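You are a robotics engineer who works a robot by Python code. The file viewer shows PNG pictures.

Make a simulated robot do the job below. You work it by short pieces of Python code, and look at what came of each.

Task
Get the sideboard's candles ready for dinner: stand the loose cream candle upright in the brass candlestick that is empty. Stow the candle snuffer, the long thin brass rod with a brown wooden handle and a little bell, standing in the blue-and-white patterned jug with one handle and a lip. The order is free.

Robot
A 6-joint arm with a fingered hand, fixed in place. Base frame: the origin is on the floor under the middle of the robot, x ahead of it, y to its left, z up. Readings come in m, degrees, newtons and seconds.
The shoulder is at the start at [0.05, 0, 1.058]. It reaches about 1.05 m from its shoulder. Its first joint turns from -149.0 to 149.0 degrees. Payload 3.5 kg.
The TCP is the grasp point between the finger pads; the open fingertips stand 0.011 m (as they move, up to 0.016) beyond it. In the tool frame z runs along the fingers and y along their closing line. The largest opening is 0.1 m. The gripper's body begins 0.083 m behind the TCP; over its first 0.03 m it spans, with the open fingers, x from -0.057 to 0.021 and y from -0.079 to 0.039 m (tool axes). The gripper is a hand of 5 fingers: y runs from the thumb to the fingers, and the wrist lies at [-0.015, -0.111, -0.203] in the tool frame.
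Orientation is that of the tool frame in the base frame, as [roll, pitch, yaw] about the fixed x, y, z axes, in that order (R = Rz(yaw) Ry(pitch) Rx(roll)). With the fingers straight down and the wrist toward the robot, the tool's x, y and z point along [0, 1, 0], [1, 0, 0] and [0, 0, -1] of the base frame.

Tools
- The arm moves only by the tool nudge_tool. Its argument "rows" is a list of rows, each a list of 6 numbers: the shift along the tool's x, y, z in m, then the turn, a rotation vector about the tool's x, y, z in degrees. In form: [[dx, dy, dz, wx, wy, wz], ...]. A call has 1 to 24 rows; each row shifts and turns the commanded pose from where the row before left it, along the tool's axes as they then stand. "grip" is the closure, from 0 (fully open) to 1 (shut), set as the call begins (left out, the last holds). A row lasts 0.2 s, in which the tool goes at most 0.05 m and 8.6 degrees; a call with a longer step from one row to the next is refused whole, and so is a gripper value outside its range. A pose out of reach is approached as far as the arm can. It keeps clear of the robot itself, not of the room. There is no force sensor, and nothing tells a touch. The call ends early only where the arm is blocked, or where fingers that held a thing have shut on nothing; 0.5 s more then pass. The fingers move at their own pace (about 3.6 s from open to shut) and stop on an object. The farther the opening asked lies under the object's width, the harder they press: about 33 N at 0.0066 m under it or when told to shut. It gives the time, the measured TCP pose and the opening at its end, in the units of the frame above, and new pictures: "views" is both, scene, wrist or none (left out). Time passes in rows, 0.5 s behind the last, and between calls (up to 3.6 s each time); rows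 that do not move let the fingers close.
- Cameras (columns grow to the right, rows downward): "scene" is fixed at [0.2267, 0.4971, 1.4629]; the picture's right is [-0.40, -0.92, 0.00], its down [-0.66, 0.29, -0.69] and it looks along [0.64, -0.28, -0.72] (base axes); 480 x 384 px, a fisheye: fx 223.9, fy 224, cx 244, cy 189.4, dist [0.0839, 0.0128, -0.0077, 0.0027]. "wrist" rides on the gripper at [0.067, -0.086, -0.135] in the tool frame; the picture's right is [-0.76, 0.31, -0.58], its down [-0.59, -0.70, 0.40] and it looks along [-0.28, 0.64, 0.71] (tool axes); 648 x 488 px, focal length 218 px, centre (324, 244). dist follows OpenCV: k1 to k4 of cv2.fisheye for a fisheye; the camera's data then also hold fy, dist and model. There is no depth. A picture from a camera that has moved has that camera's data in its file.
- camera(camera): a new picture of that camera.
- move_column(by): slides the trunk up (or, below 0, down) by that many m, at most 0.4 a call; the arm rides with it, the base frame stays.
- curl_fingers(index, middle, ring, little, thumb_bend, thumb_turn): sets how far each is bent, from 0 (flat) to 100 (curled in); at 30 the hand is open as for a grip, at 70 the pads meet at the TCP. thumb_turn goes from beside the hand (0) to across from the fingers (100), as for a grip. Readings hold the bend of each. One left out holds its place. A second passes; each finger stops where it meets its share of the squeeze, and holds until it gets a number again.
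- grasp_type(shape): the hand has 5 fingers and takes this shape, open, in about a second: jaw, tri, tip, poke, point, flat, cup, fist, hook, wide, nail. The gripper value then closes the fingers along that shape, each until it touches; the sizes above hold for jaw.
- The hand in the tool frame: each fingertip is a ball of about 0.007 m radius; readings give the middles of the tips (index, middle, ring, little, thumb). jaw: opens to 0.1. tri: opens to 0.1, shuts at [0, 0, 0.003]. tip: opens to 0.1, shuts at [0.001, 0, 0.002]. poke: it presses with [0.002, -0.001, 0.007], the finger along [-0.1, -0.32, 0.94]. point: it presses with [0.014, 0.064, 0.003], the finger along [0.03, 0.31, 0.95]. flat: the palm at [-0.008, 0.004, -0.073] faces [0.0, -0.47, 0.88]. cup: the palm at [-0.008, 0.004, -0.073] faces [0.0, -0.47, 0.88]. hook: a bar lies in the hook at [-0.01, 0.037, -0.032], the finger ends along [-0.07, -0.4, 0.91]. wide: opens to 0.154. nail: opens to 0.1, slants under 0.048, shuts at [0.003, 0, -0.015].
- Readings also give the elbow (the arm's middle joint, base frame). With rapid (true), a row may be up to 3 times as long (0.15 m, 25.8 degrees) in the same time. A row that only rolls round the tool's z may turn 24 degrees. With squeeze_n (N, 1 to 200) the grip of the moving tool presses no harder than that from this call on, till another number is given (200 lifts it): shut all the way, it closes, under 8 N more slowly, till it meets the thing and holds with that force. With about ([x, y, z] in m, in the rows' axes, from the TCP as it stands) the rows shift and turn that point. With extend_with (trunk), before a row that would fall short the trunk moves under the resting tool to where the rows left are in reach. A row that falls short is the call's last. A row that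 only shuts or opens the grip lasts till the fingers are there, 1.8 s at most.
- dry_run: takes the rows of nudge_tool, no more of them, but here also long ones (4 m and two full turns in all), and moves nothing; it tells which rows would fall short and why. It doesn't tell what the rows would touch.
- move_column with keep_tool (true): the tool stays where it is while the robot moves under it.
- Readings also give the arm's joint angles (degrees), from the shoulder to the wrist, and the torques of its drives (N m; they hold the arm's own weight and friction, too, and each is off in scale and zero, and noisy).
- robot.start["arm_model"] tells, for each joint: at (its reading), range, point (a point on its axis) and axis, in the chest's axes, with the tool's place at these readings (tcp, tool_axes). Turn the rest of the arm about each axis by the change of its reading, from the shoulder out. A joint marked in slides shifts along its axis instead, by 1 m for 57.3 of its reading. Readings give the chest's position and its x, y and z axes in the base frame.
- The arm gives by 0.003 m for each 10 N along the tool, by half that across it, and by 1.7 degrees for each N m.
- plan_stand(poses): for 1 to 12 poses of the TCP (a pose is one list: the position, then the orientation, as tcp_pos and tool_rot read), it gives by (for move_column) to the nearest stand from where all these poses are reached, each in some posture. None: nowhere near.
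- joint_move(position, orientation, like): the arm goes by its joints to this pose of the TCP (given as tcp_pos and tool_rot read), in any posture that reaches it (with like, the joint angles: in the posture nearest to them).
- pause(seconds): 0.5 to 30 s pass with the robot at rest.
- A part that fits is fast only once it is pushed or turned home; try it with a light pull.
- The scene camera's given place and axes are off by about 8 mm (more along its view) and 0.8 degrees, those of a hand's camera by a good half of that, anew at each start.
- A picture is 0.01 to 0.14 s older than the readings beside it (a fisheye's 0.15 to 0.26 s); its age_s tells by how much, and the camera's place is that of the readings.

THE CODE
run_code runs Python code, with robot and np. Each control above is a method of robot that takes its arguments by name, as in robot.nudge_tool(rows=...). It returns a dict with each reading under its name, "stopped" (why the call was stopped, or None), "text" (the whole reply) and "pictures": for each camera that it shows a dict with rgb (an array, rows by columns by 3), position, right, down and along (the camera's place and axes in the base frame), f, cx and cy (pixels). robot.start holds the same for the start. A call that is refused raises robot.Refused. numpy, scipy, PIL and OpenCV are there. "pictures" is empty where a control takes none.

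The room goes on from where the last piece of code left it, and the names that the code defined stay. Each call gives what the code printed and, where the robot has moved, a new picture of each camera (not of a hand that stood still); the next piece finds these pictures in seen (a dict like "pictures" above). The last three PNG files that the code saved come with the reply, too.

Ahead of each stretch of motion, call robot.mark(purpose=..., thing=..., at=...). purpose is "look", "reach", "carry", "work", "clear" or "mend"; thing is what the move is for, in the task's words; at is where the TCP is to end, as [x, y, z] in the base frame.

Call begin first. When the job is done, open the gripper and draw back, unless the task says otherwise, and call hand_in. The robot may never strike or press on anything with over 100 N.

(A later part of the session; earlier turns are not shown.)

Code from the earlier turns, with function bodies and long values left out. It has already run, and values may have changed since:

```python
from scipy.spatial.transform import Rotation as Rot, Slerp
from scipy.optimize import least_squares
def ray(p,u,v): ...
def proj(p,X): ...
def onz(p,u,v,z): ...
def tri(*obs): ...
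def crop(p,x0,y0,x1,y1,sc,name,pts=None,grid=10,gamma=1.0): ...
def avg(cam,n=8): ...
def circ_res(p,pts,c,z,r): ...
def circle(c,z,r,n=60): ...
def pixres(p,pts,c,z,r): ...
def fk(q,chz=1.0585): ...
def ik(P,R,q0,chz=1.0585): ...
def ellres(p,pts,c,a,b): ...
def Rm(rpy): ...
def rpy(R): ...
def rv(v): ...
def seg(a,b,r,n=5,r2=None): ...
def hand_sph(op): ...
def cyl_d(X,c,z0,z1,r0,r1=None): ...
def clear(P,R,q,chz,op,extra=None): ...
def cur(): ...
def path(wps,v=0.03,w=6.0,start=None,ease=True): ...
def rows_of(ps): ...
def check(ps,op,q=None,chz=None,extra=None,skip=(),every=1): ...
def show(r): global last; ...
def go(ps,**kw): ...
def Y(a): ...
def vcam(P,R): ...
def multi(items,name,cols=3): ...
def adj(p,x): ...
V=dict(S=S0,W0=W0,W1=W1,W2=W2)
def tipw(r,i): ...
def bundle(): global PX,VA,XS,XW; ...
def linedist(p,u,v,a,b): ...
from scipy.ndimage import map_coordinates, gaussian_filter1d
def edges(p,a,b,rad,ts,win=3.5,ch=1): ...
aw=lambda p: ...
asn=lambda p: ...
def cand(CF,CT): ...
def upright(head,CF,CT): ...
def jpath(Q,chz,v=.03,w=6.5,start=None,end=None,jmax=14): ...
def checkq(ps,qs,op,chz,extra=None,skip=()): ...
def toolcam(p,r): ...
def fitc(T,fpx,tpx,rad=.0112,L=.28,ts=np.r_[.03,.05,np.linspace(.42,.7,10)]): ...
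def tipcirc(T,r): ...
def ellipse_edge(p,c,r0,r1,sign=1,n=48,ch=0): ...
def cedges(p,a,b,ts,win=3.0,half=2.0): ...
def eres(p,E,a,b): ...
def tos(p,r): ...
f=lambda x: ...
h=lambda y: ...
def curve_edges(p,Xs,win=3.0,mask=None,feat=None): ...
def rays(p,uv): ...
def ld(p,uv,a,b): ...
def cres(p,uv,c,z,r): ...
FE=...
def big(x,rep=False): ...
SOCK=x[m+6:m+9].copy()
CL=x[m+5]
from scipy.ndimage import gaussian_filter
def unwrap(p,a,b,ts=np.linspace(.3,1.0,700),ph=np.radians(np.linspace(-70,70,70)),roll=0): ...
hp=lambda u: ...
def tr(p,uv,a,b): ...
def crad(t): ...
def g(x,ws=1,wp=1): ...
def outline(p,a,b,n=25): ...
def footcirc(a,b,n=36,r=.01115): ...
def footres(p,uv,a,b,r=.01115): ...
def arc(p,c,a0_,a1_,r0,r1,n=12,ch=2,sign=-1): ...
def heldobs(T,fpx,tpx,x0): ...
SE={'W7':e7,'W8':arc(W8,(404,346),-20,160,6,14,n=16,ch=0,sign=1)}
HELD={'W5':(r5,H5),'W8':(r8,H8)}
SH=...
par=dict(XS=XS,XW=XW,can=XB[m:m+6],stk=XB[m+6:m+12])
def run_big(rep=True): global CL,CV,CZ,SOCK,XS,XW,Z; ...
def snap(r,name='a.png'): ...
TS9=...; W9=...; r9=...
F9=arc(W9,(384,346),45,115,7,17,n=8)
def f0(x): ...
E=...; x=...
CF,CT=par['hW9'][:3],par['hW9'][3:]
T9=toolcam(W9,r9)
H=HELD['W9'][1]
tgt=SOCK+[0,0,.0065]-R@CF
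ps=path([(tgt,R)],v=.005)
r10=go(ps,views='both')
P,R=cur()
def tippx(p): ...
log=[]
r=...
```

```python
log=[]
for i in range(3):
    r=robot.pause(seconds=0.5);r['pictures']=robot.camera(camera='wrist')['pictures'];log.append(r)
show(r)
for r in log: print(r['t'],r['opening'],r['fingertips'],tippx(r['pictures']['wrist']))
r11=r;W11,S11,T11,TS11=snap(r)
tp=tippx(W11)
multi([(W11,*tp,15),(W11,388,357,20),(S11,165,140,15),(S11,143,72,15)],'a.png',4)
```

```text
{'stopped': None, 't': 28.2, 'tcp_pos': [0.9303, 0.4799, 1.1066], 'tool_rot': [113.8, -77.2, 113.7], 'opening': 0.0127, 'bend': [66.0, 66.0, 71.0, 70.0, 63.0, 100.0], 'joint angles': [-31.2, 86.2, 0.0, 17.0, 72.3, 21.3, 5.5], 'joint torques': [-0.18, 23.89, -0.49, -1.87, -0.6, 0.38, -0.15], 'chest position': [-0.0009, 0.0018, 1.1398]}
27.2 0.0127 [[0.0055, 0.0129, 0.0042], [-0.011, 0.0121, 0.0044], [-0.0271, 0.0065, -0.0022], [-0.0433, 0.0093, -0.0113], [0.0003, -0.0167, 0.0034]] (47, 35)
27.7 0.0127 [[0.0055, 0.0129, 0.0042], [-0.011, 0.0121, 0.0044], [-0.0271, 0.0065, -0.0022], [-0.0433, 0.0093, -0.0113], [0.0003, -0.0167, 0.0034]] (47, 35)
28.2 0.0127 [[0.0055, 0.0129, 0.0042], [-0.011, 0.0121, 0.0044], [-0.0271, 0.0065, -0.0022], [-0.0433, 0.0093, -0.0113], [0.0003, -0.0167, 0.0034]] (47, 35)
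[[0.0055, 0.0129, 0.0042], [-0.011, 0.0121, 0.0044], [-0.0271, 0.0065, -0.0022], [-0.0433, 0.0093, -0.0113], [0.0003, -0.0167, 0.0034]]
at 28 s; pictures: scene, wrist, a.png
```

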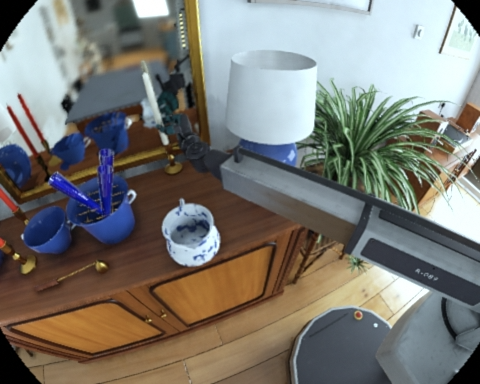

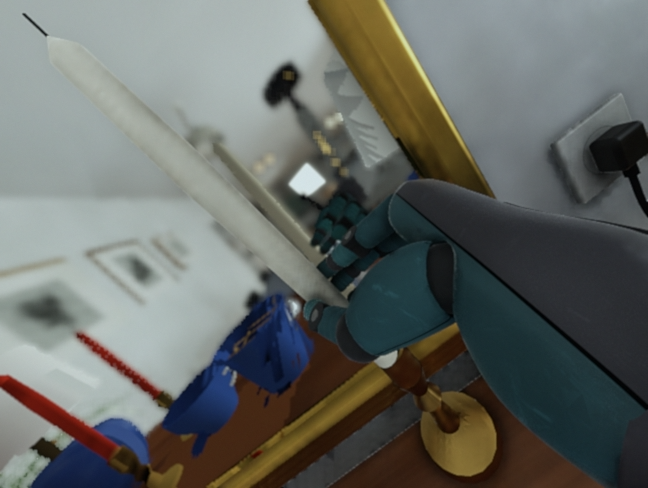

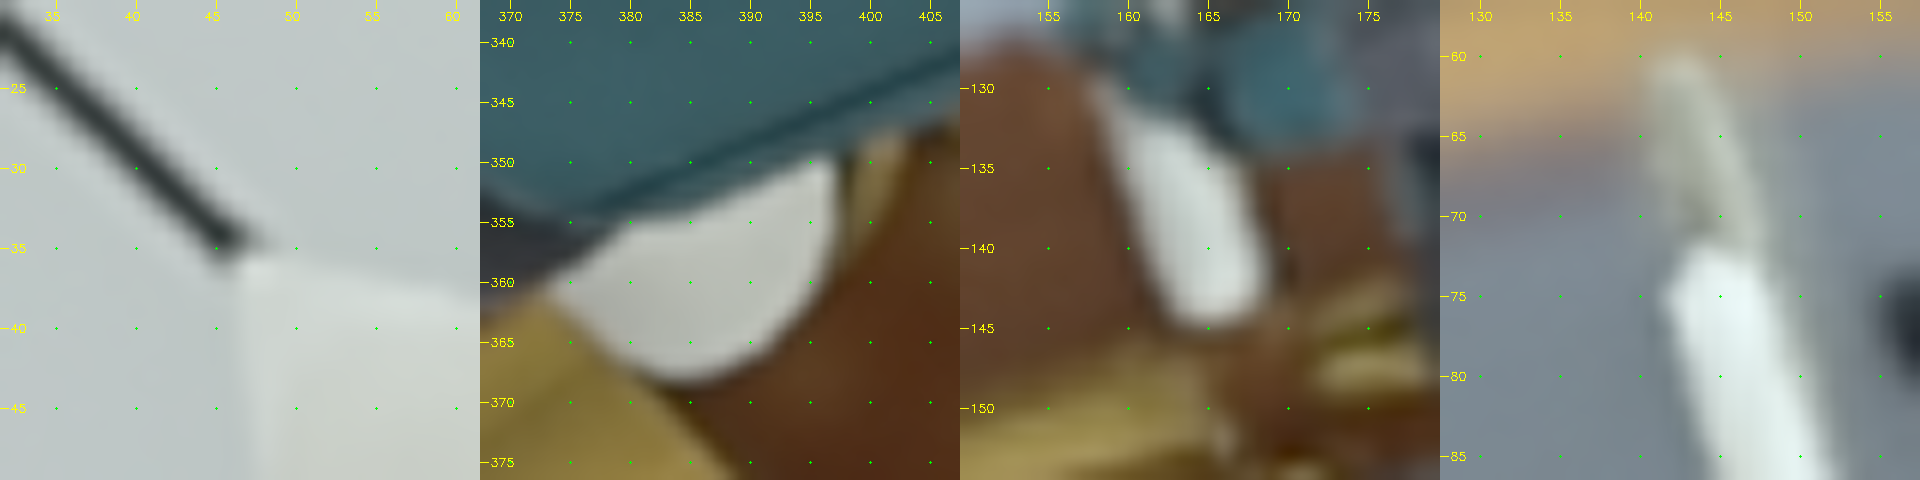

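```python
H11=heldobs(T11,(386,355),(46.8,35.7),np.r_[CF,CT]);print(H11['x'])
V['W11']=W11;HELD['W11']=(r11,H11)
FE['W11']=curve_edges(aw(W11),circle(SOCK[:2],par['stk'][4],par['stk'][5],40),3,lambda u,v:not(u<442 and v<418))
SH['W11']=dict(foot=(165.3,142.2),tip=(143.9,71.2),E=np.array(cedges(TS11,H11['x'][:3],H11['x'][3:],np.r_[.03,.07,.11,np.linspace(.55,.9,6)],win=2.2,half=1))[:,2:])
run_big()
CF,CT=par['hW11'][:3],par['hW11'][3:];P,R=cur();print('foot-sock',P+R@CF-SOCK,'axis',R@(CT-CF)/CL, 'at grip',CF+(CT-CF)*(-CF[0]/(CT-CF)[0]))
T11=toolcam(W11,r11)
def sens(T,H):
  for xx in(-.082,-.085,-.088):
    def f1(x):
        t,rr=tr(T,H['E'],x[:3],x[3:]);return np.r_[(rr-crad(t))/.001,footres(T,H['F'],x[:3],x[3:])/.0005,(proj(T,x[3:])[0]-H['tip']),(np.linalg.norm(x[:3]-x[3:])-CL)/.0002,(x[0]-xx)/.0001]
    r=least_squares(f1,np.r_[CF,CT]);print(xx,r.x,P+R@r.x[:3]-SOCK,r.fun[:len(H['E'])].mean(),r.cost)
sens(T11,H11)
```

```text
[-0.0782 -0.013   0.0096  0.1964  0.0187 -0.0097]
XS [ 0.0002  0.0013  0.0017 -0.0223  0.6931 -0.094 ] [0.002  0.0016 0.0015 0.1484 0.1597 0.0961]
XW [-0.0015 -0.      0.0119 -0.6544 -0.2533 -0.3886] [0.0005 0.0005 0.0008 0.1255 0.1068 0.0712]
can [0.5896 0.3059 0.3058 0.8946 0.011  0.2764] [0.0008 0.0007 0.0006 0.001  0.0001 0.0012]
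stk [0.9495 0.479  1.0147 0.0115 0.8927 0.0361] [0.0016 0.0005 0.0013 0.0001 0.0018 0.0002]
pcor [0.5258 0.0748 0.8803] [0.0013 0.0012 0.003 ]
pestop [ 0.1854 -0.1696  0.2515] [0.004  0.0063 0.0118]
pfl [0.4071 0.5426 0.0001] [0.0024 0.0021 0.002 ]
pled [ 0.0824 -0.2328  0.2352] [0.0058 0.0091 0.0143]
pplate [1.0071 0.2036 1.0425] [0.0034 0.003  0.0022]
pplate2 [1.01   0.1223 1.0406] [0.0067 0.0092 0.0048]
pplate3 [1.0147 0.198  0.9556] [0.0034 0.0027 0.0027]
hW5 [-0.0861 -0.0226  0.005   0.1818  0.0451  0.0051] [0.0044 0.0018 0.0038 0.0032 0.0033 0.0035]
hW8 [-0.0855 -0.0214  0.0146  0.1825  0.0413 -0.0104] [0.0019 0.001  0.0017 0.0016 0.0016 0.0016]
hW9 [-0.0863 -0.0019  0.0185  0.1874 -0.0038 -0.0204] [0.0017 0.0009 0.0017 0.0019 0.0013 0.0017]
hW11 [-0.0869 -0.0096  0.0181  0.1863  0.0111 -0.0182] [0.0017 0.0009 0.0016 0.0017 0.0014 0.0016]
pri [ 0.   0.3  0.1 -0.   1.4 -0.2 -0.5 -0.   1.5 -1.9 -0.7 -1.1]
noise (-0.02, 0.31)
ceW0 [0.1 0.1 0.1 0.1 0.1 0.1 0.1]
ceW1 (0.27, 0.08)
ceW2 (0.31, 0.14)
ceW3 (0.15, 0.16)
ceW4 (0.16, 0.1)
cb [-0.6 -0.4 -0.4 -0.1  0.9  1.3]
ct [-0.4  0.3  0.  -0.2  0.   0.3]
sock [ 0.5  0.3 -0.5  0.   0.2  1.9]
seW7 (0.05, 0.36)
seW8 (-0.32, 0.79)
seW9 (0.04, 0.33)
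feW1 (0.02, 0.14)
feW2 (0.03, 0.21)
feW7 (-0.03, 0.16)
feW8 (-0.01, 0.19)
feW9 (0.04, 0.24)
feW11 (-0.07, 0.19)
fs [-0.4 -0.8]
kn [ 0.6 -0.3  1.3 -0.9  0.2  0.2  0.  -0.1  0.4 -0.9 -0.1 -0.1 -0.  -0.2 -0.7 -0.   0.4  1.4  0.7  0.9 -0.7  0.7 -0.1 -0.5  0.4 -0.5 -0.7 -0.8]
cor [-0.3 -0.2  0.   0.5 -0.5 -0.6]
estop [ 0.4  0.3  0.  -0.  -0.8  0.1]
fl [ 0.1  0.1  0.2  0.1 -0.7  0.2  0. ]
led [ 0.4 -0.1 -0.4  0.4]
plate [ 0.3 -0.8 -0.8  0.  -0.3  0.2]
plate2 [-0.  -0.1  0.   0.1]
plate3 [-0.   0.1 -0.9 -0.  -0.  -0.5]
heW5 (0.18, 0.08)
hfW5 [-0.3 -0.1  0.  -0.2 -0.1  0.1 -0.  -0.   0.2 -0.   0.1  0. ]
htW5 [ 0.5 -0.8 -0.1]
heW8 (-0.05, 0.18)
hfW8 [ 0.4  0.2  0.1  0.1  0.1  0.1 -0.1 -0.1  0.2 -0.1 -0.1 -0.3]
htW8 [ 0.  -0.1 -0. ]
hsW8 (0.02, 0.48)
hpW8 [ 0.4  1.  -0.8  0.3]
heW9 (-0.29, 0.3)
hfW9 [-0.   0.   0.3  0.   0.1 -0.2  0.  -0.1]
htW9 [ 0.4 -0.3  0.2]
hsW9 (-0.02, 0.85)
hpW9 [ 1.  -1.6 -0.9  1.3]
heW11 (-0.21, 0.43)
hfW11 [-0.1 -0.3 -0.2 -0.2  0.1  0.1 -0.1  0.2  0.2  0.2  0.5  0.1]
htW11 [0.2 0.1 0.1]
hsW11 (-0.14, 0.39)
hpW11 [ 0.6  0.1 -0.1 -1.1]
foot-sock [-0.0062  0.0028  0.0036] axis [-0.1227  0.0556  0.991 ] at grip [ 0.     -0.003   0.0065]
-0.082 [-0.082  -0.0113  0.0134  0.1918  0.0154 -0.0136] [-0.011   0.0015  0.0085] -0.23560876034068334 7.897515380773141
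-0.085 [-0.085  -0.01    0.0162  0.1885  0.013  -0.0165] [-0.0079  0.0021  0.0056] -0.2897219176732452 9.09811962129484
-0.088 [-0.088  -0.0087  0.019   0.1851  0.0105 -0.0194] [-0.0048  0.0026  0.0027] -0.3600648658279686 11.662659784848206
at 28 s; pictures: none, as the robot has not moved
```

```python
P,R=cur()
ps=[(P,R)]+[(SOCK+np.array(d)-R@CF,R) for d in([-.004,.001,.0036],[-.001,0,.003],[.0005,0,.0005],[.001,0,-.002],[.001,0,-.0035])]
r12=go(ps,views='both');W12,S12,T12,TS12=snap(r12);print(tippx(W12))
P,R=cur();print(P+R@CF-SOCK)
```

```text
{'stopped': None, 't': 29.5, 'tcp_pos': [0.9366, 0.4765, 1.1015], 'tool_rot': [113.5, -77.2, 113.9], 'opening': 0.0134, 'bend': [66.0, 66.0, 71.0, 70.0, 63.0, 100.0], 'joint angles': [-30.7, 85.7, 0.0, 17.3, 70.6, 21.1, 7.3], 'joint torques': [-0.35, 19.15, -0.75, -1.15, -0.41, 0.09, -0.27], 'chest position': [-0.0016, 0.0015, 1.1399]}
[[0.0056, 0.0131, 0.003], [-0.012, 0.0125, 0.0032], [-0.026, 0.0058, -0.0013], [-0.0433, 0.0093, -0.0113], [0.0017, -0.0171, 0.003]]
(42, 26)
[ 0.0002 -0.0006 -0.0015]
at 30 s; pictures: scene, wrist, a.png
```

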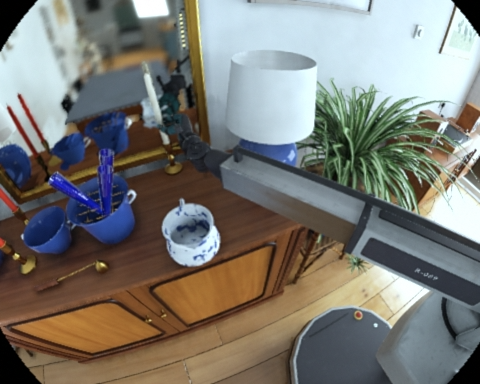

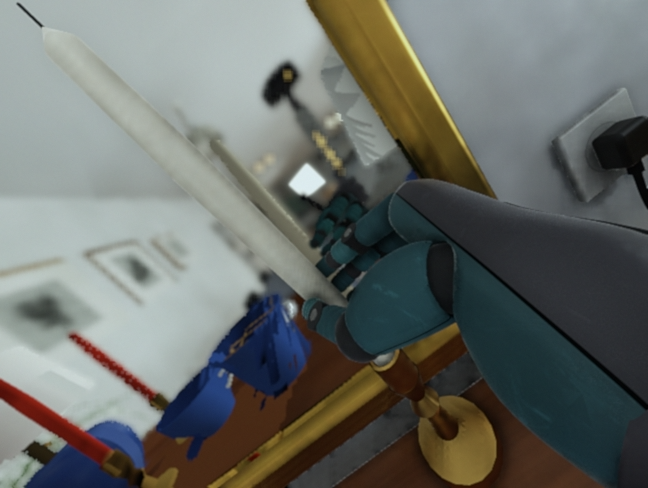

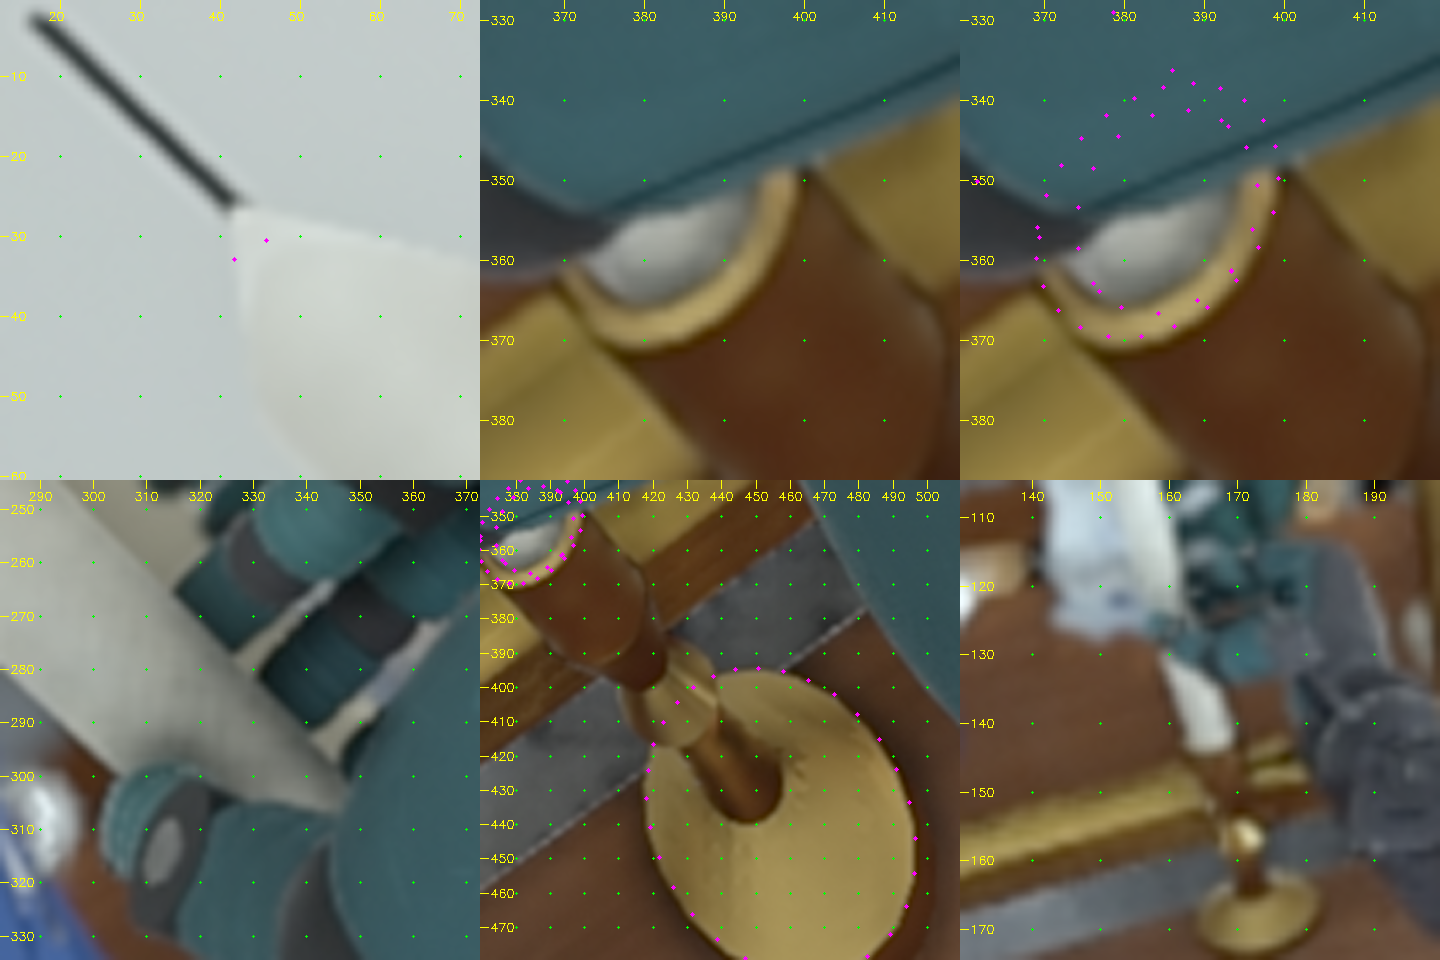

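```python
P,R=cur();ax=R@(CT-CF);ax/=np.linalg.norm(ax);k=np.cross(ax,[0,0,1.]);ang=np.arcsin(np.linalg.norm(k));k/=np.linalg.norm(k);f0=P+R@CF
ps=[]
for u in (1-np.cos(np.linspace(0,np.pi,8)))/2:
    Rn=Rot.from_rotvec(k*ang*u).as_matrix()@R;ps.append((f0+[0,0,-.002*u]-Rn@CF,Rn))
check(ps,.02,every=3)
r13=go(ps,views='both');W13,S13,T13,TS13=snap(r13);print(tippx(W13))
P,R=cur();print(P+R@CF-SOCK)
```

```text
0 [0.937 0.476 1.102] [-30.8  85.7  17.3  70.6  21.4   7.2]  [(0.039, 'fing', 'wall'), (0.04, 'boom', 'shade'), (0.046, 'fing', 'stick')]
3 [0.941 0.475 1.101] [-30.6  86.4  17.4  78.8  20.3   1.1]  [(0.035, 'fing', 'wall'), (0.036, 'boom', 'shade'), (0.045, 'fing', 'stick')]
6 [0.947 0.472 1.1  ] [-30.2  87.3  17.5  91.6  19.5  -8.8]  [(0.03, 'fing', 'wall'), (0.033, 'boom', 'shade'), (0.042, 'wrist', 'shade')]
7 [0.948 0.472 1.1  ] [-30.2  87.3  17.6  92.8  19.4  -9.7]  [(0.029, 'fing', 'wall'), (0.032, 'boom', 'shade'), (0.041, 'wrist', 'shade')]
{'stopped': None, 't': 31.2, 'tcp_pos': [0.9474, 0.473, 1.1013], 'tool_rot': [150.2, -81.3, 77.9], 'opening': 0.0128, 'bend': [66.0, 65.0, 71.0, 70.0, 63.0, 100.0], 'joint angles': [-30.1, 87.4, 0.0, 17.6, 93.3, 19.3, -10.3], 'joint torques': [-0.25, 13.24, -0.41, -0.48, -0.01, 0.09, -0.58], 'chest position': [-0.0019, 0.0007, 1.1395]}
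[[0.0056, 0.0131, 0.003], [-0.0114, 0.0125, 0.0042], [-0.0261, 0.0058, -0.0017], [-0.0433, 0.0093, -0.0113], [0.0021, -0.0174, 0.0033]]
(33, 26)
[-0.      0.0008 -0.0024]
at 31 s; pictures: scene, wrist, a.png
```

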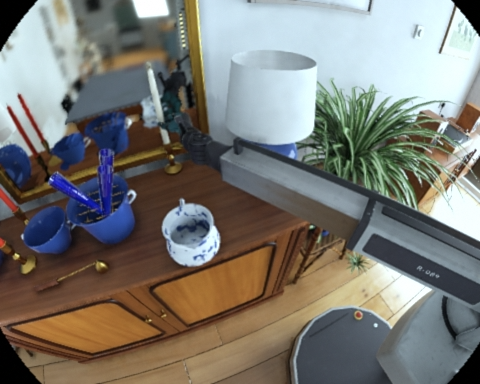

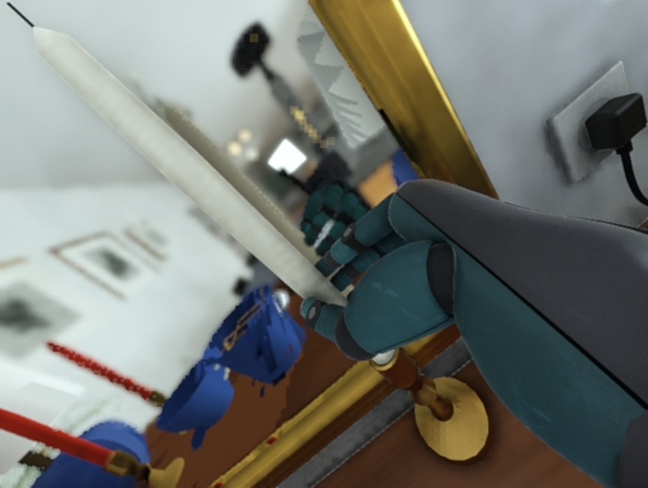

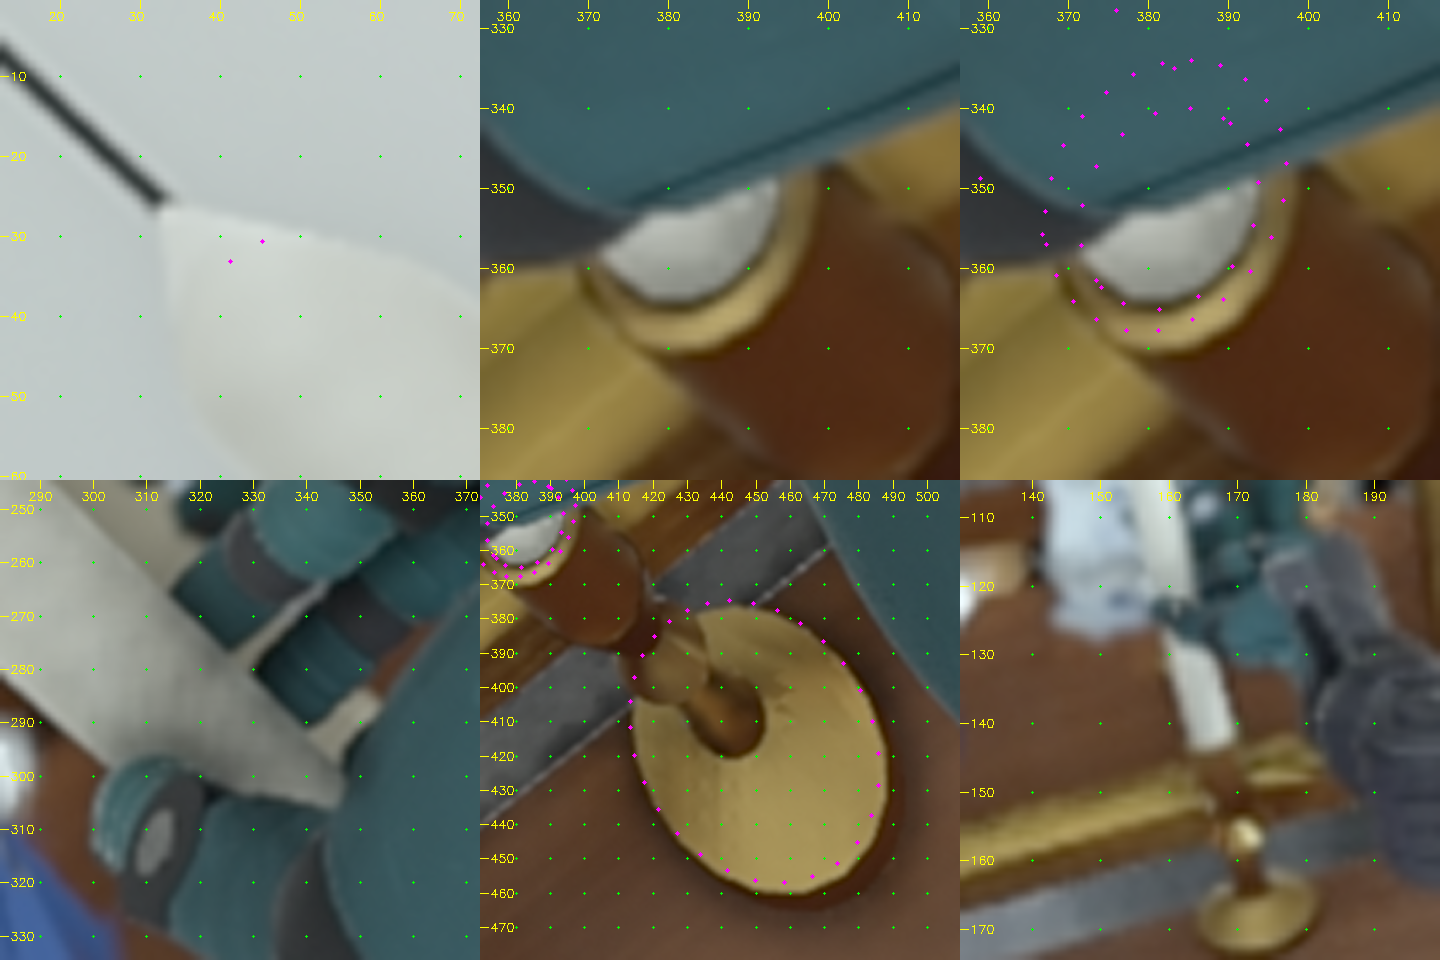

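```python
W13=avg('wrist',12)
crop(W13,362,340,406,378,28,'a.png',grid=5,gamma=.9)
def prof(p,c,angs):
    g=p['rgb'].astype(float);out=[]
    for a in np.radians(angs):
        u=np.linspace(7,20,261);pp=np.array(c)+u[:,None]*[np.cos(a),np.sin(a)]
        B=map_coordinates(g[...,2],[pp[:,1],pp[:,0]],order=3);Rr=map_coordinates(g[...,0],[pp[:,1],pp[:,0]],order=3);G=map_coordinates(g[...,1],[pp[:,1],pp[:,0]],order=3)
        i=np.gradient(B).argmin();j=i+np.gradient(Rr)[i:i+70].argmax();k=j+10+np.gradient(G)[j+10:].argmin();out.append((pp[i],pp[j],pp[k]))
        print(round(np.degrees(a)),u[i].round(2),u[j].round(2),u[k].round(2))
    return np.array(out)
o=prof(W13,(383,353),np.linspace(-10,145,12))
C=aw(W13)
for i,(nm,rr) in enumerate((('foot',.0111),('in',.0115),('out',.0152))):
    r=least_squares(lambda x:cres(C,o[:,i],x[:2],SOCK[2]-.002,x[2]),[*SOCK[:2],rr]);r2_=least_squares(lambda x:cres(C,o[:,i],x[:2],SOCK[2]-.002,rr),SOCK[:2]);print(nm,r.x,r2_.x)
oo=ellipse_edge(W9,(394,379.5),13,21,sign=-1,n=36,ch=1);r=least_squares(lambda x:cres(aw(W9),oo,x[:2],SOCK[2],x[2]),[*SOCK[:2],.015],loss='cauchy',f_scale=.3);print('W9 outer',r.x)
r=least_squares(lambda x:cres(aw(W9),SE['W9'],x[:2],SOCK[2],x[2]),[*SOCK[:2],.0115],loss='cauchy',f_scale=.3);print('W9 inner',r.x)
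crop(W12,362,340,406,378,28,'b.png',grid=5,gamma=.9)
```

```text
-10 10.75 12.0 15.8
4 9.85 11.65 14.8
18 9.5 11.1 14.65
32 9.5 11.05 14.5
46 9.3 10.95 14.85
60 9.65 11.3 15.6
75 10.1 11.95 16.1
89 10.65 12.7 16.9
103 11.15 13.05 17.35
117 11.8 13.7 17.0
131 11.85 13.5 15.55
145 12.15 13.7 15.1
foot [0.95   0.4793 0.0111] [0.9501 0.4793]
in [0.9497 0.4794 0.0122] [0.9488 0.4797]
out [0.9476 0.4793 0.0139] [0.9492 0.4788]
W9 outer [0.9505 0.4793 0.0152]
W9 inner [0.9501 0.4791 0.0114]
at 31 s; pictures: a.png, b.png
```

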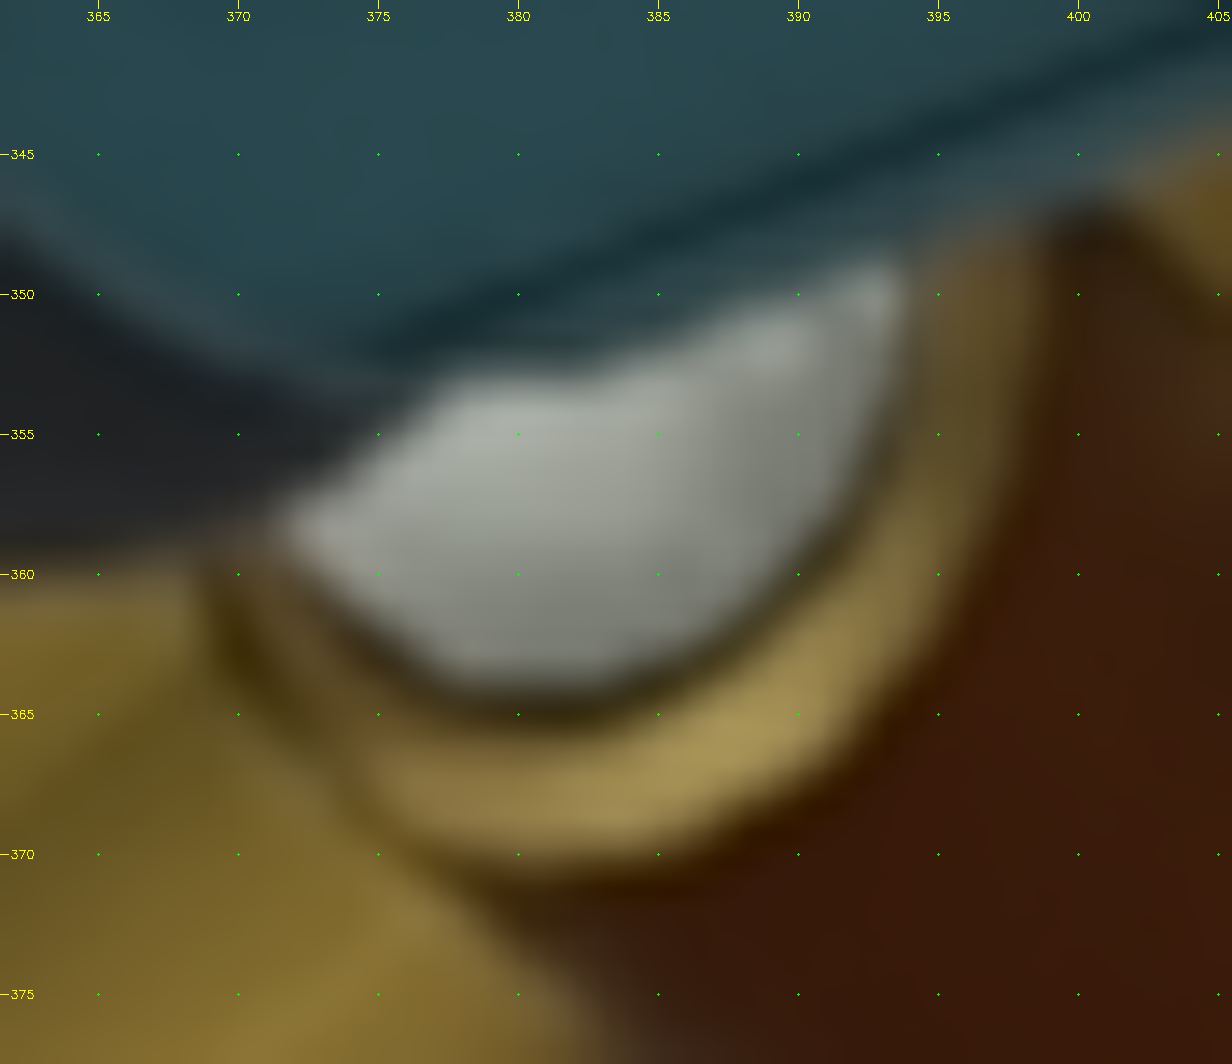

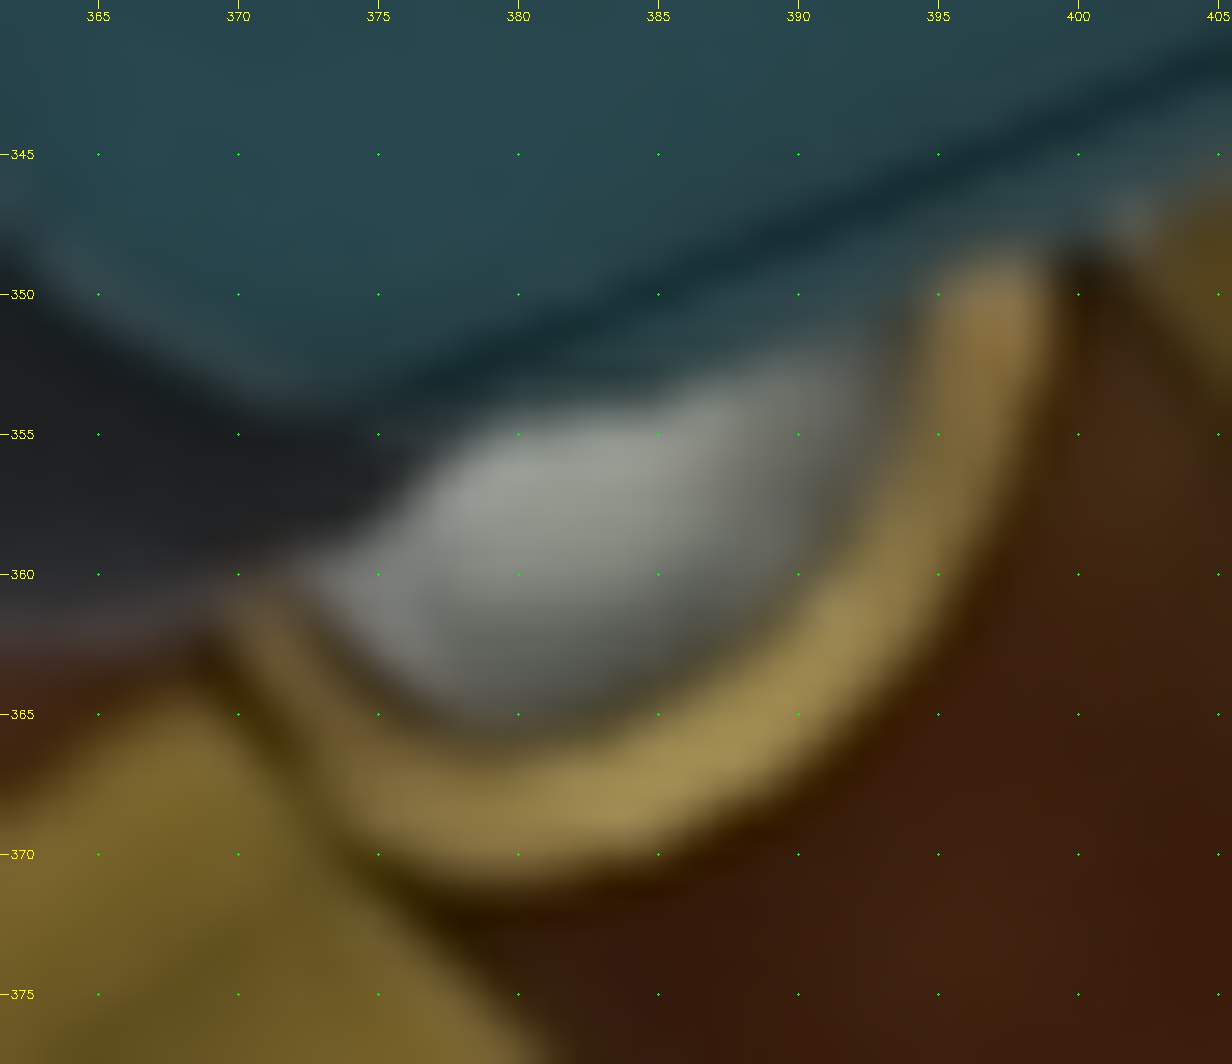

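```python
def topfit(T,tpx,x0,zz=.0065):
    x=np.array(x0)
    for win in(6,2.5):
        f0=lambda x:np.r_[(proj(T,x[3:])[0]-tpx)/.5,(np.linalg.norm(x[:3]-x[3:])-CL)/.0002,((x[:3]+(x[3:]-x[:3])*(-x[0]/(x[3]-x[0])))[2]-zz)/.0003]
        x=least_squares(lambda y:np.r_[f0(y),(y[:3]-x[:3])/.003],x).x
        E=np.array(cedges(T,x[:3],x[3:],np.linspace(.42,.94,30),win=win))[:,2:]
        def f1(x):
            t,rr=tr(T,E,x[:3],x[3:]);return np.r_[(rr-crad(t))/.001,f0(x),footres(T,o[:,0],x[:3],x[3:])/.0005]
        x=least_squares(f1,x,loss='soft_l1').x
    return x
x=topfit(toolcam(W13,r13),np.array([32.7,26]),np.r_[CF,CT]);P,R=cur();print(x,R@(x[:3]-CF),R@(x[3:]-x[:3])/CL)
P,R=cur()
ps=[(P,R)]+[(P+np.array(d),R) for d in([0,0,.002],[-.0005,0,.004],[-.0012,0,.0045],[-.002,0,.0042],[-.002,0,.003],[-.0018,0,.0015],[-.0015,0,0])]
r14=go(ps,views='both');W14,S14,T14,TS14=snap(r14);print(tippx(W14))
P,R=cur();print(P+R@CF-SOCK)
```

```text
[-0.0875 -0.0083  0.0192  0.1855  0.0074 -0.0216] [ 0.0017 -0.0002 -0.0006] [-0.0248  0.0001  0.9999]
{'stopped': None, 't': 32.8, 'tcp_pos': [0.9467, 0.4715, 1.1026], 'tool_rot': [150.8, -81.3, 77.3], 'opening': 0.0127, 'bend': [66.0, 65.0, 71.0, 70.0, 63.0, 100.0], 'joint angles': [-30.1, 87.4, 0.0, 17.5, 93.5, 19.3, -10.4], 'joint torques': [0.18, 13.51, -0.48, -0.5, -0.16, 0.24, -0.49], 'chest position': [-0.0019, 0.0008, 1.1396]}
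[[0.0056, 0.0131, 0.003], [-0.0115, 0.0136, 0.0047], [-0.0261, 0.0058, -0.0017], [-0.0433, 0.0093, -0.0113], [0.0008, -0.0169, 0.0033]]
(29, 19)
[-0.0008 -0.0006 -0.0011]
at 33 s; pictures: scene, wrist, a.png
```

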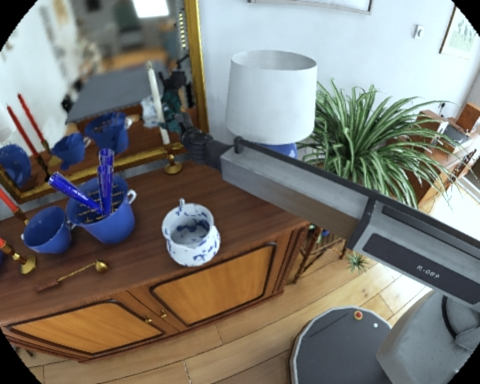

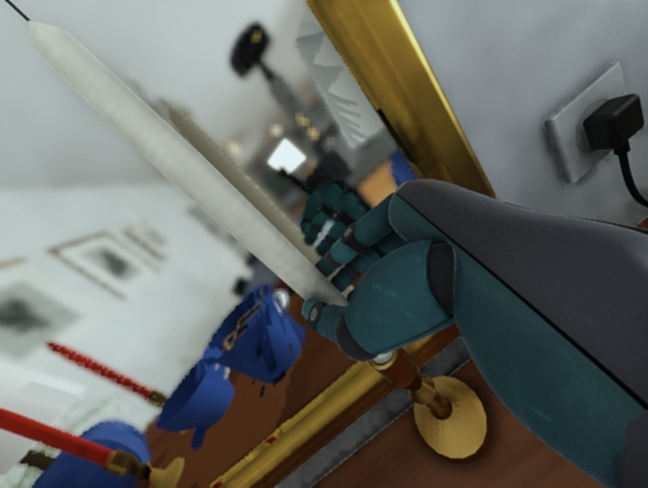

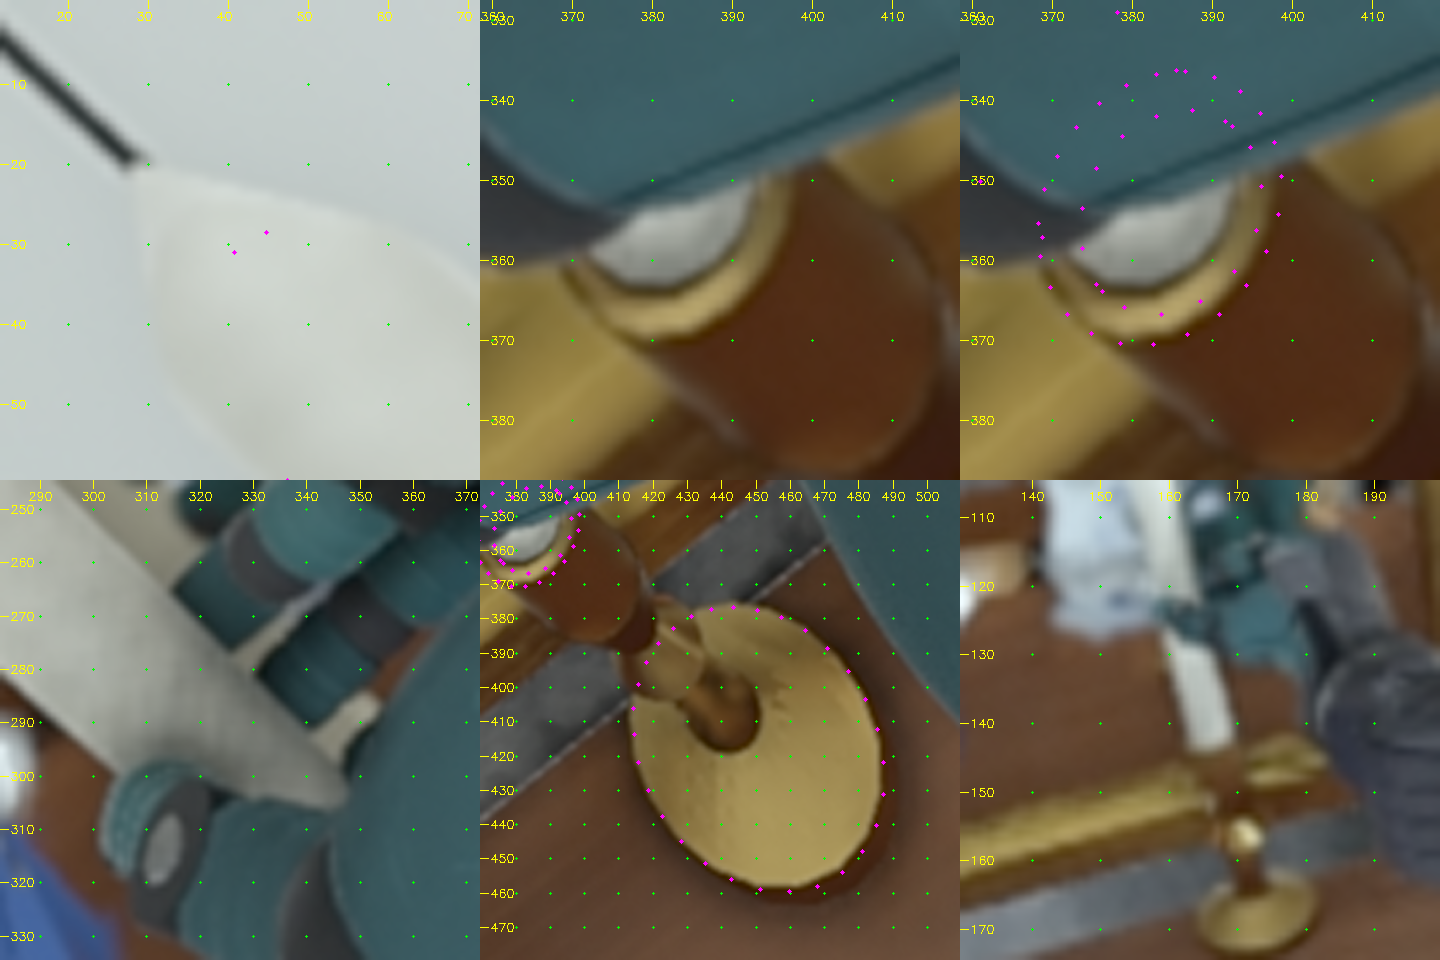

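```python
P,R=cur();f0=P+R@CF
ps=[]
for u in (1-np.cos(np.linspace(0,np.pi,7)))/2:
    Rn=rv([0,-7*u,0])@R;ps.append((f0+np.array([-.0012,0,.004])*u-Rn@CF,Rn))
r15=go(ps,views='both');W15,S15,T15,TS15=snap(r15);print(tippx(W15))
multi([(W,384,360,20) for W in(W12,W14,W15)],'b.png')
```

```text
{'stopped': None, 't': 34.3, 'tcp_pos': [0.9354, 0.4727, 1.1011], 'tool_rot': [109.5, -80.2, 117.9], 'opening': 0.0129, 'bend': [66.0, 65.0, 71.0, 70.0, 63.0, 100.0], 'joint angles': [-30.5, 85.6, 0.0, 17.0, 70.0, 21.2, 11.0], 'joint torques': [-0.03, 22.89, -0.2, -1.53, -0.61, 0.51, -0.16], 'chest position': [-0.0, 0.0019, 1.1401]}
[[0.0056, 0.0131, 0.003], [-0.0115, 0.0136, 0.0047], [-0.0261, 0.0058, -0.0017], [-0.0433, 0.0093, -0.0113], [-0.0001, -0.0177, 0.0031]]
(20, 15)
at 34 s; pictures: scene, wrist, a.png, b.png
```

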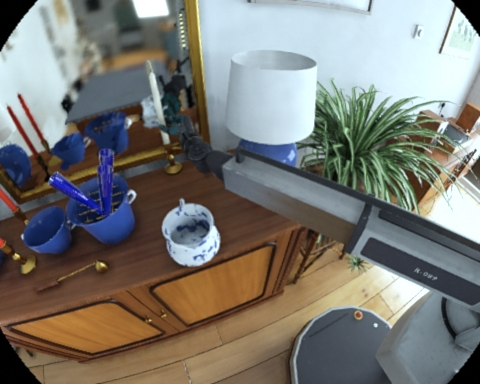

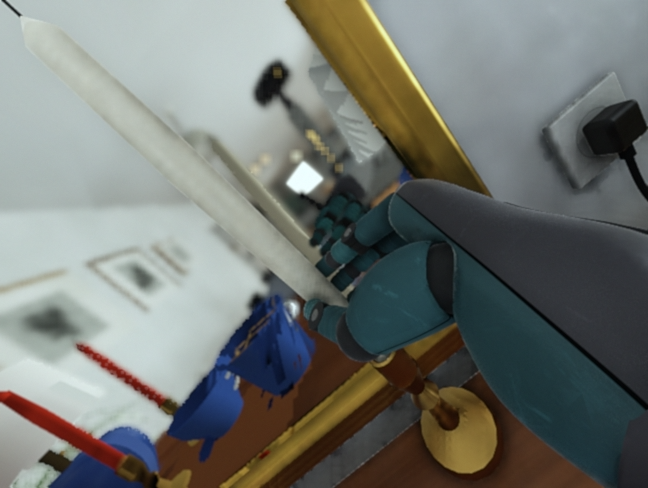

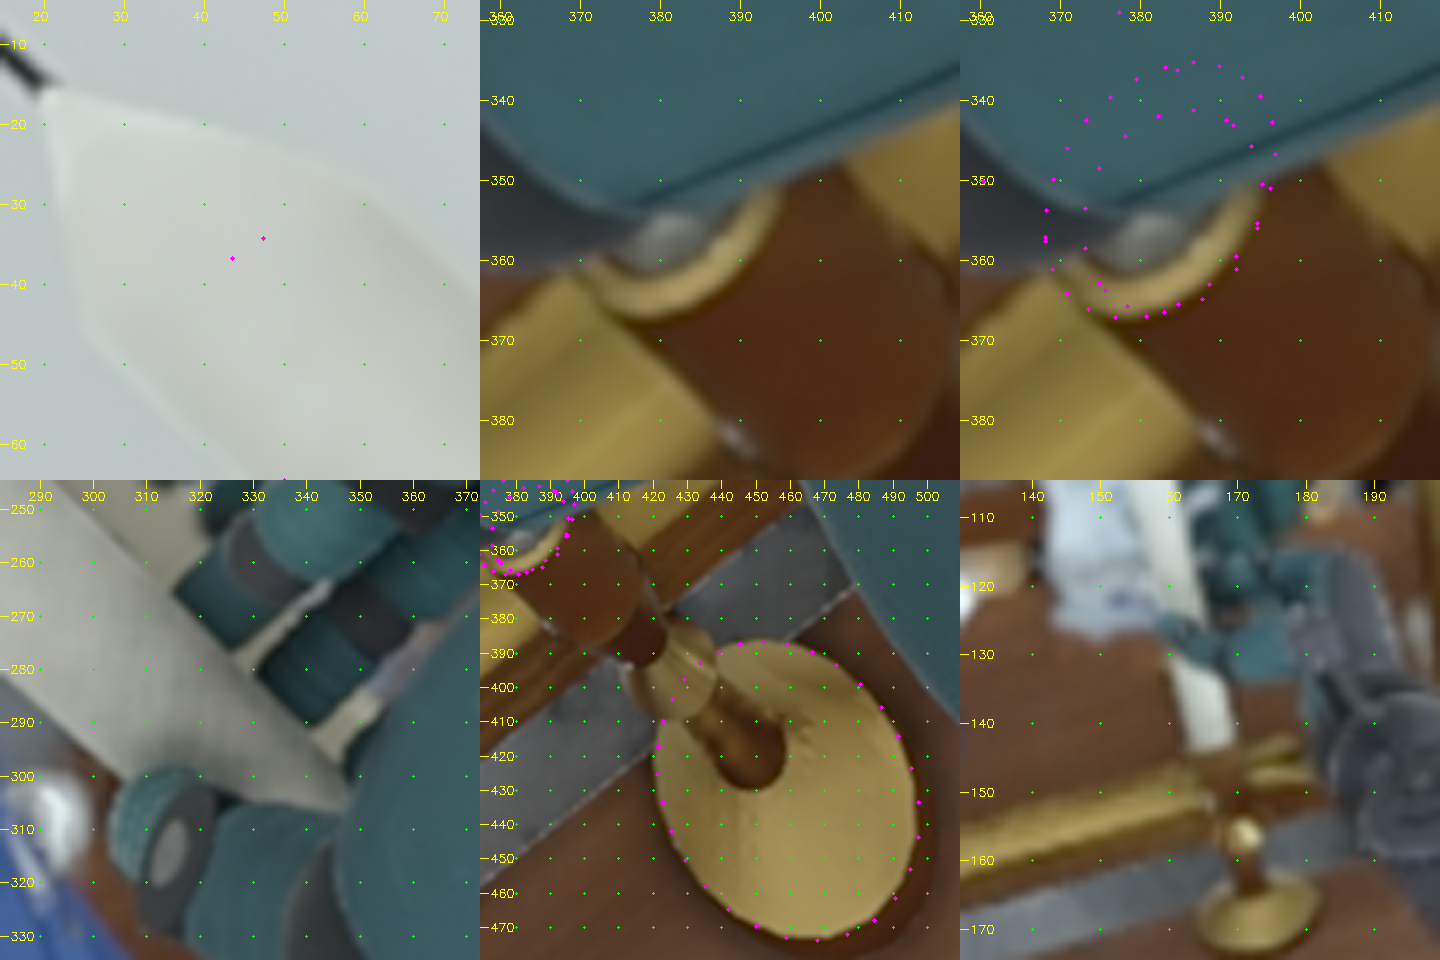

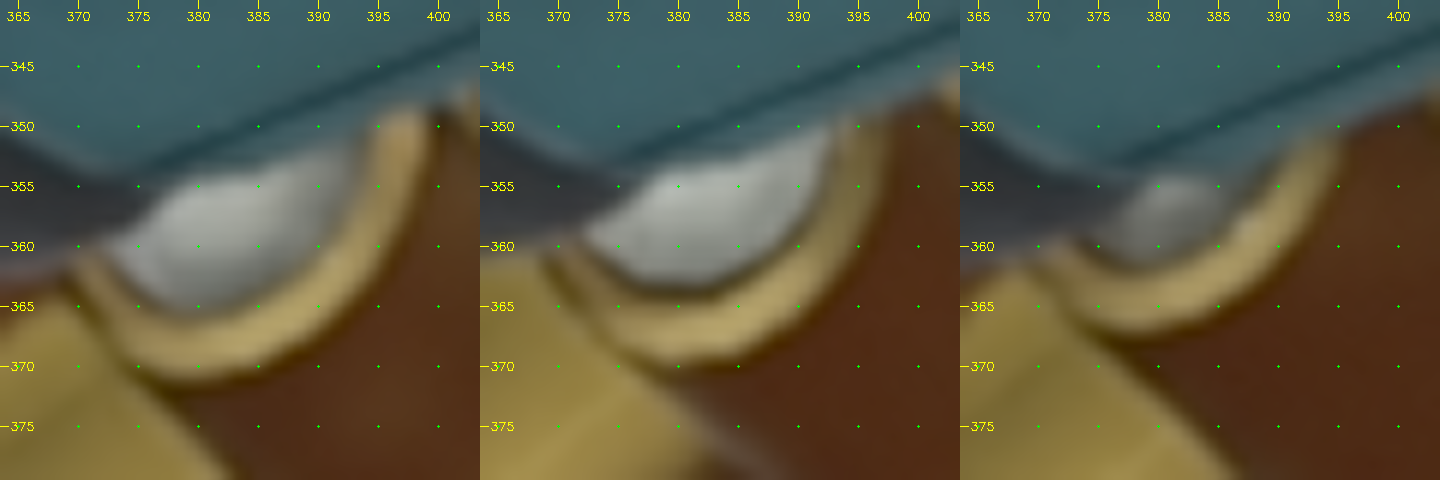

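```python
def tipsub(p):
    g=p['rgb'].astype(float).mean(2)[0:130,0:200];d=gaussian_filter(g,4)-gaussian_filter(g,.5);ys,xs=np.nonzero(d>30);w=d[ys,xs]
    pts=np.c_[xs,ys];c=(pts*w[:,None]).sum(0)/w.sum();ev=np.linalg.eigh(np.cov(pts.T))[1][:,-1];ev*=np.sign(ev[0])
    u=np.linspace(0,25,251);pp=c+u[:,None]*ev;v=map_coordinates(g,[pp[:,1],pp[:,0]],order=3);return pp[np.gradient(gaussian_filter1d(v,4)).argmax()]
def topfit(T,tpx,x0,zz=.0065):
    x=np.array(x0)
    f0=lambda x:np.r_[(proj(T,x[3:])[0]-tpx)/.5,(np.linalg.norm(x[:3]-x[3:])-CL)/.0002,((x[:3]+(x[3:]-x[:3])*(-x[0]/(x[3]-x[0])))[2]-zz)/.0002]
    x=least_squares(lambda y:np.r_[f0(y),(y[:3]-x[:3])/.003],x).x
    for win in(4,2.5):
        E=np.array(cedges(T,x[:3],x[3:],np.linspace(.42,.95,50),win=win))[:,2:]
        def f1(x):
            t,rr=tr(T,E,x[:3],x[3:]);return np.r_[(rr-crad(t))/.0005,f0(x)]
        x=least_squares(f1,x,loss='soft_l1').x
    return x
for W,r in((W11,r11),(W12,r12),(W13,r13),(W14,r14),(W15,r15)):
    tp=tipsub(W);x=topfit(toolcam(W,r),tp,np.r_[CF,CT]);P=np.array(r['tcp_pos']);R=Rm(r['tool_rot'])
    G=P+R@[0,-.003,.0065];ax=G-SOCK;ax/=np.linalg.norm(ax);o_,d_=ray(aw(W),*tp)
    t,rr=tr(aw(W),[tp],SOCK,SOCK+ax*CL)
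    print(tp.round(1),x,'foot',P+R@x[:3]-SOCK,'ax',R@(x[3:]-x[:3])/CL,'| via socket',ax,(t-1)*CL,rr)
```

```text
[46.6 35.4] [-0.0756 -0.011   0.012   0.1983  0.02   -0.008 ] foot [-0.0123  0.0015  0.0149] ax [-0.0559  0.075   0.9956] | via socket [-0.1834  0.0823  0.9796] [-0.0024] [0.0078]
[41.9 26.3] [-0.0746 -0.0117  0.0125  0.1991  0.0202 -0.0095] foot [-0.0062 -0.0008  0.0106] ax [-0.059  0.067  0.996] | via socket [-0.1235  0.0488  0.9911] [0.0001] [0.0001]
[32.8 26. ] [-0.0827 -0.0092  0.0167  0.1909  0.0113 -0.0171] foot [-0.0005  0.0002  0.002 ] ax [0.005  0.0074 1.    ] | via socket [-0.0003  0.0092  1.    ] [0.0013] [0.0005]
[28.2 19.9] [-0.0809 -0.0095  0.0165  0.1926  0.0115 -0.0173] foot [-0.0016 -0.001   0.0051] ax [0.0079 0.0057 1.    ] | via socket [-0.0084 -0.0082  0.9999] [0.0021] [0.0022]
[19.9 15.5] [-0.0764 -0.0078  0.0158  0.1973  0.0118 -0.0176] foot [-0.003 -0.001  0.009] ax [-0.1092  0.0134  0.994 ] | via socket [-0.1377  0.0055  0.9905] [0.0043] [0.0006]
at 34 s; pictures: none, as the robot has not moved
```

```python
P,R=cur();CF=np.array([-.085,-.0085,.020]);f0=P+R@CF
ps=[]
for d,a in(([0,0,0],0),([-.0005,0,.0012],0),([-.001,0,.0013],0),([-.001,0,.001],0),([-.001,0,-.001],0),([-.0008,0,-.003],1),([-.0005,0,-.005],2.5)):
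    Rn=rv([0,a,0])@R;ps.append((f0+np.array(d)-Rn@CF,Rn))
r16=go(ps,views='both');W16,S16,T16,TS16=snap(r16);print(tippx(W16))
P,R=cur();print(P+R@CF-SOCK)
```

```text
{'stopped': None, 't': 35.9, 'tcp_pos': [0.9373, 0.4721, 1.0997], 'tool_rot': [119.6, -81.0, 107.8], 'opening': 0.0108, 'bend': [66.0, 65.0, 71.0, 70.0, 63.0, 100.0], 'joint angles': [-30.5, 86.0, 0.0, 17.2, 76.3, 20.5, 5.4], 'joint torques': [0.56, 15.15, 0.08, -0.21, -0.07, -0.06, -0.5], 'chest position': [-0.001, 0.0014, 1.1398]}
[[0.0052, 0.012, 0.0038], [-0.0111, 0.0131, 0.0042], [-0.0261, 0.0058, -0.0017], [-0.0433, 0.0093, -0.0113], [-0.0001, -0.0177, 0.0031]]
None
[-0.0008  0.0007 -0.0016]
at 36 s; pictures: scene, wrist, a.png
```

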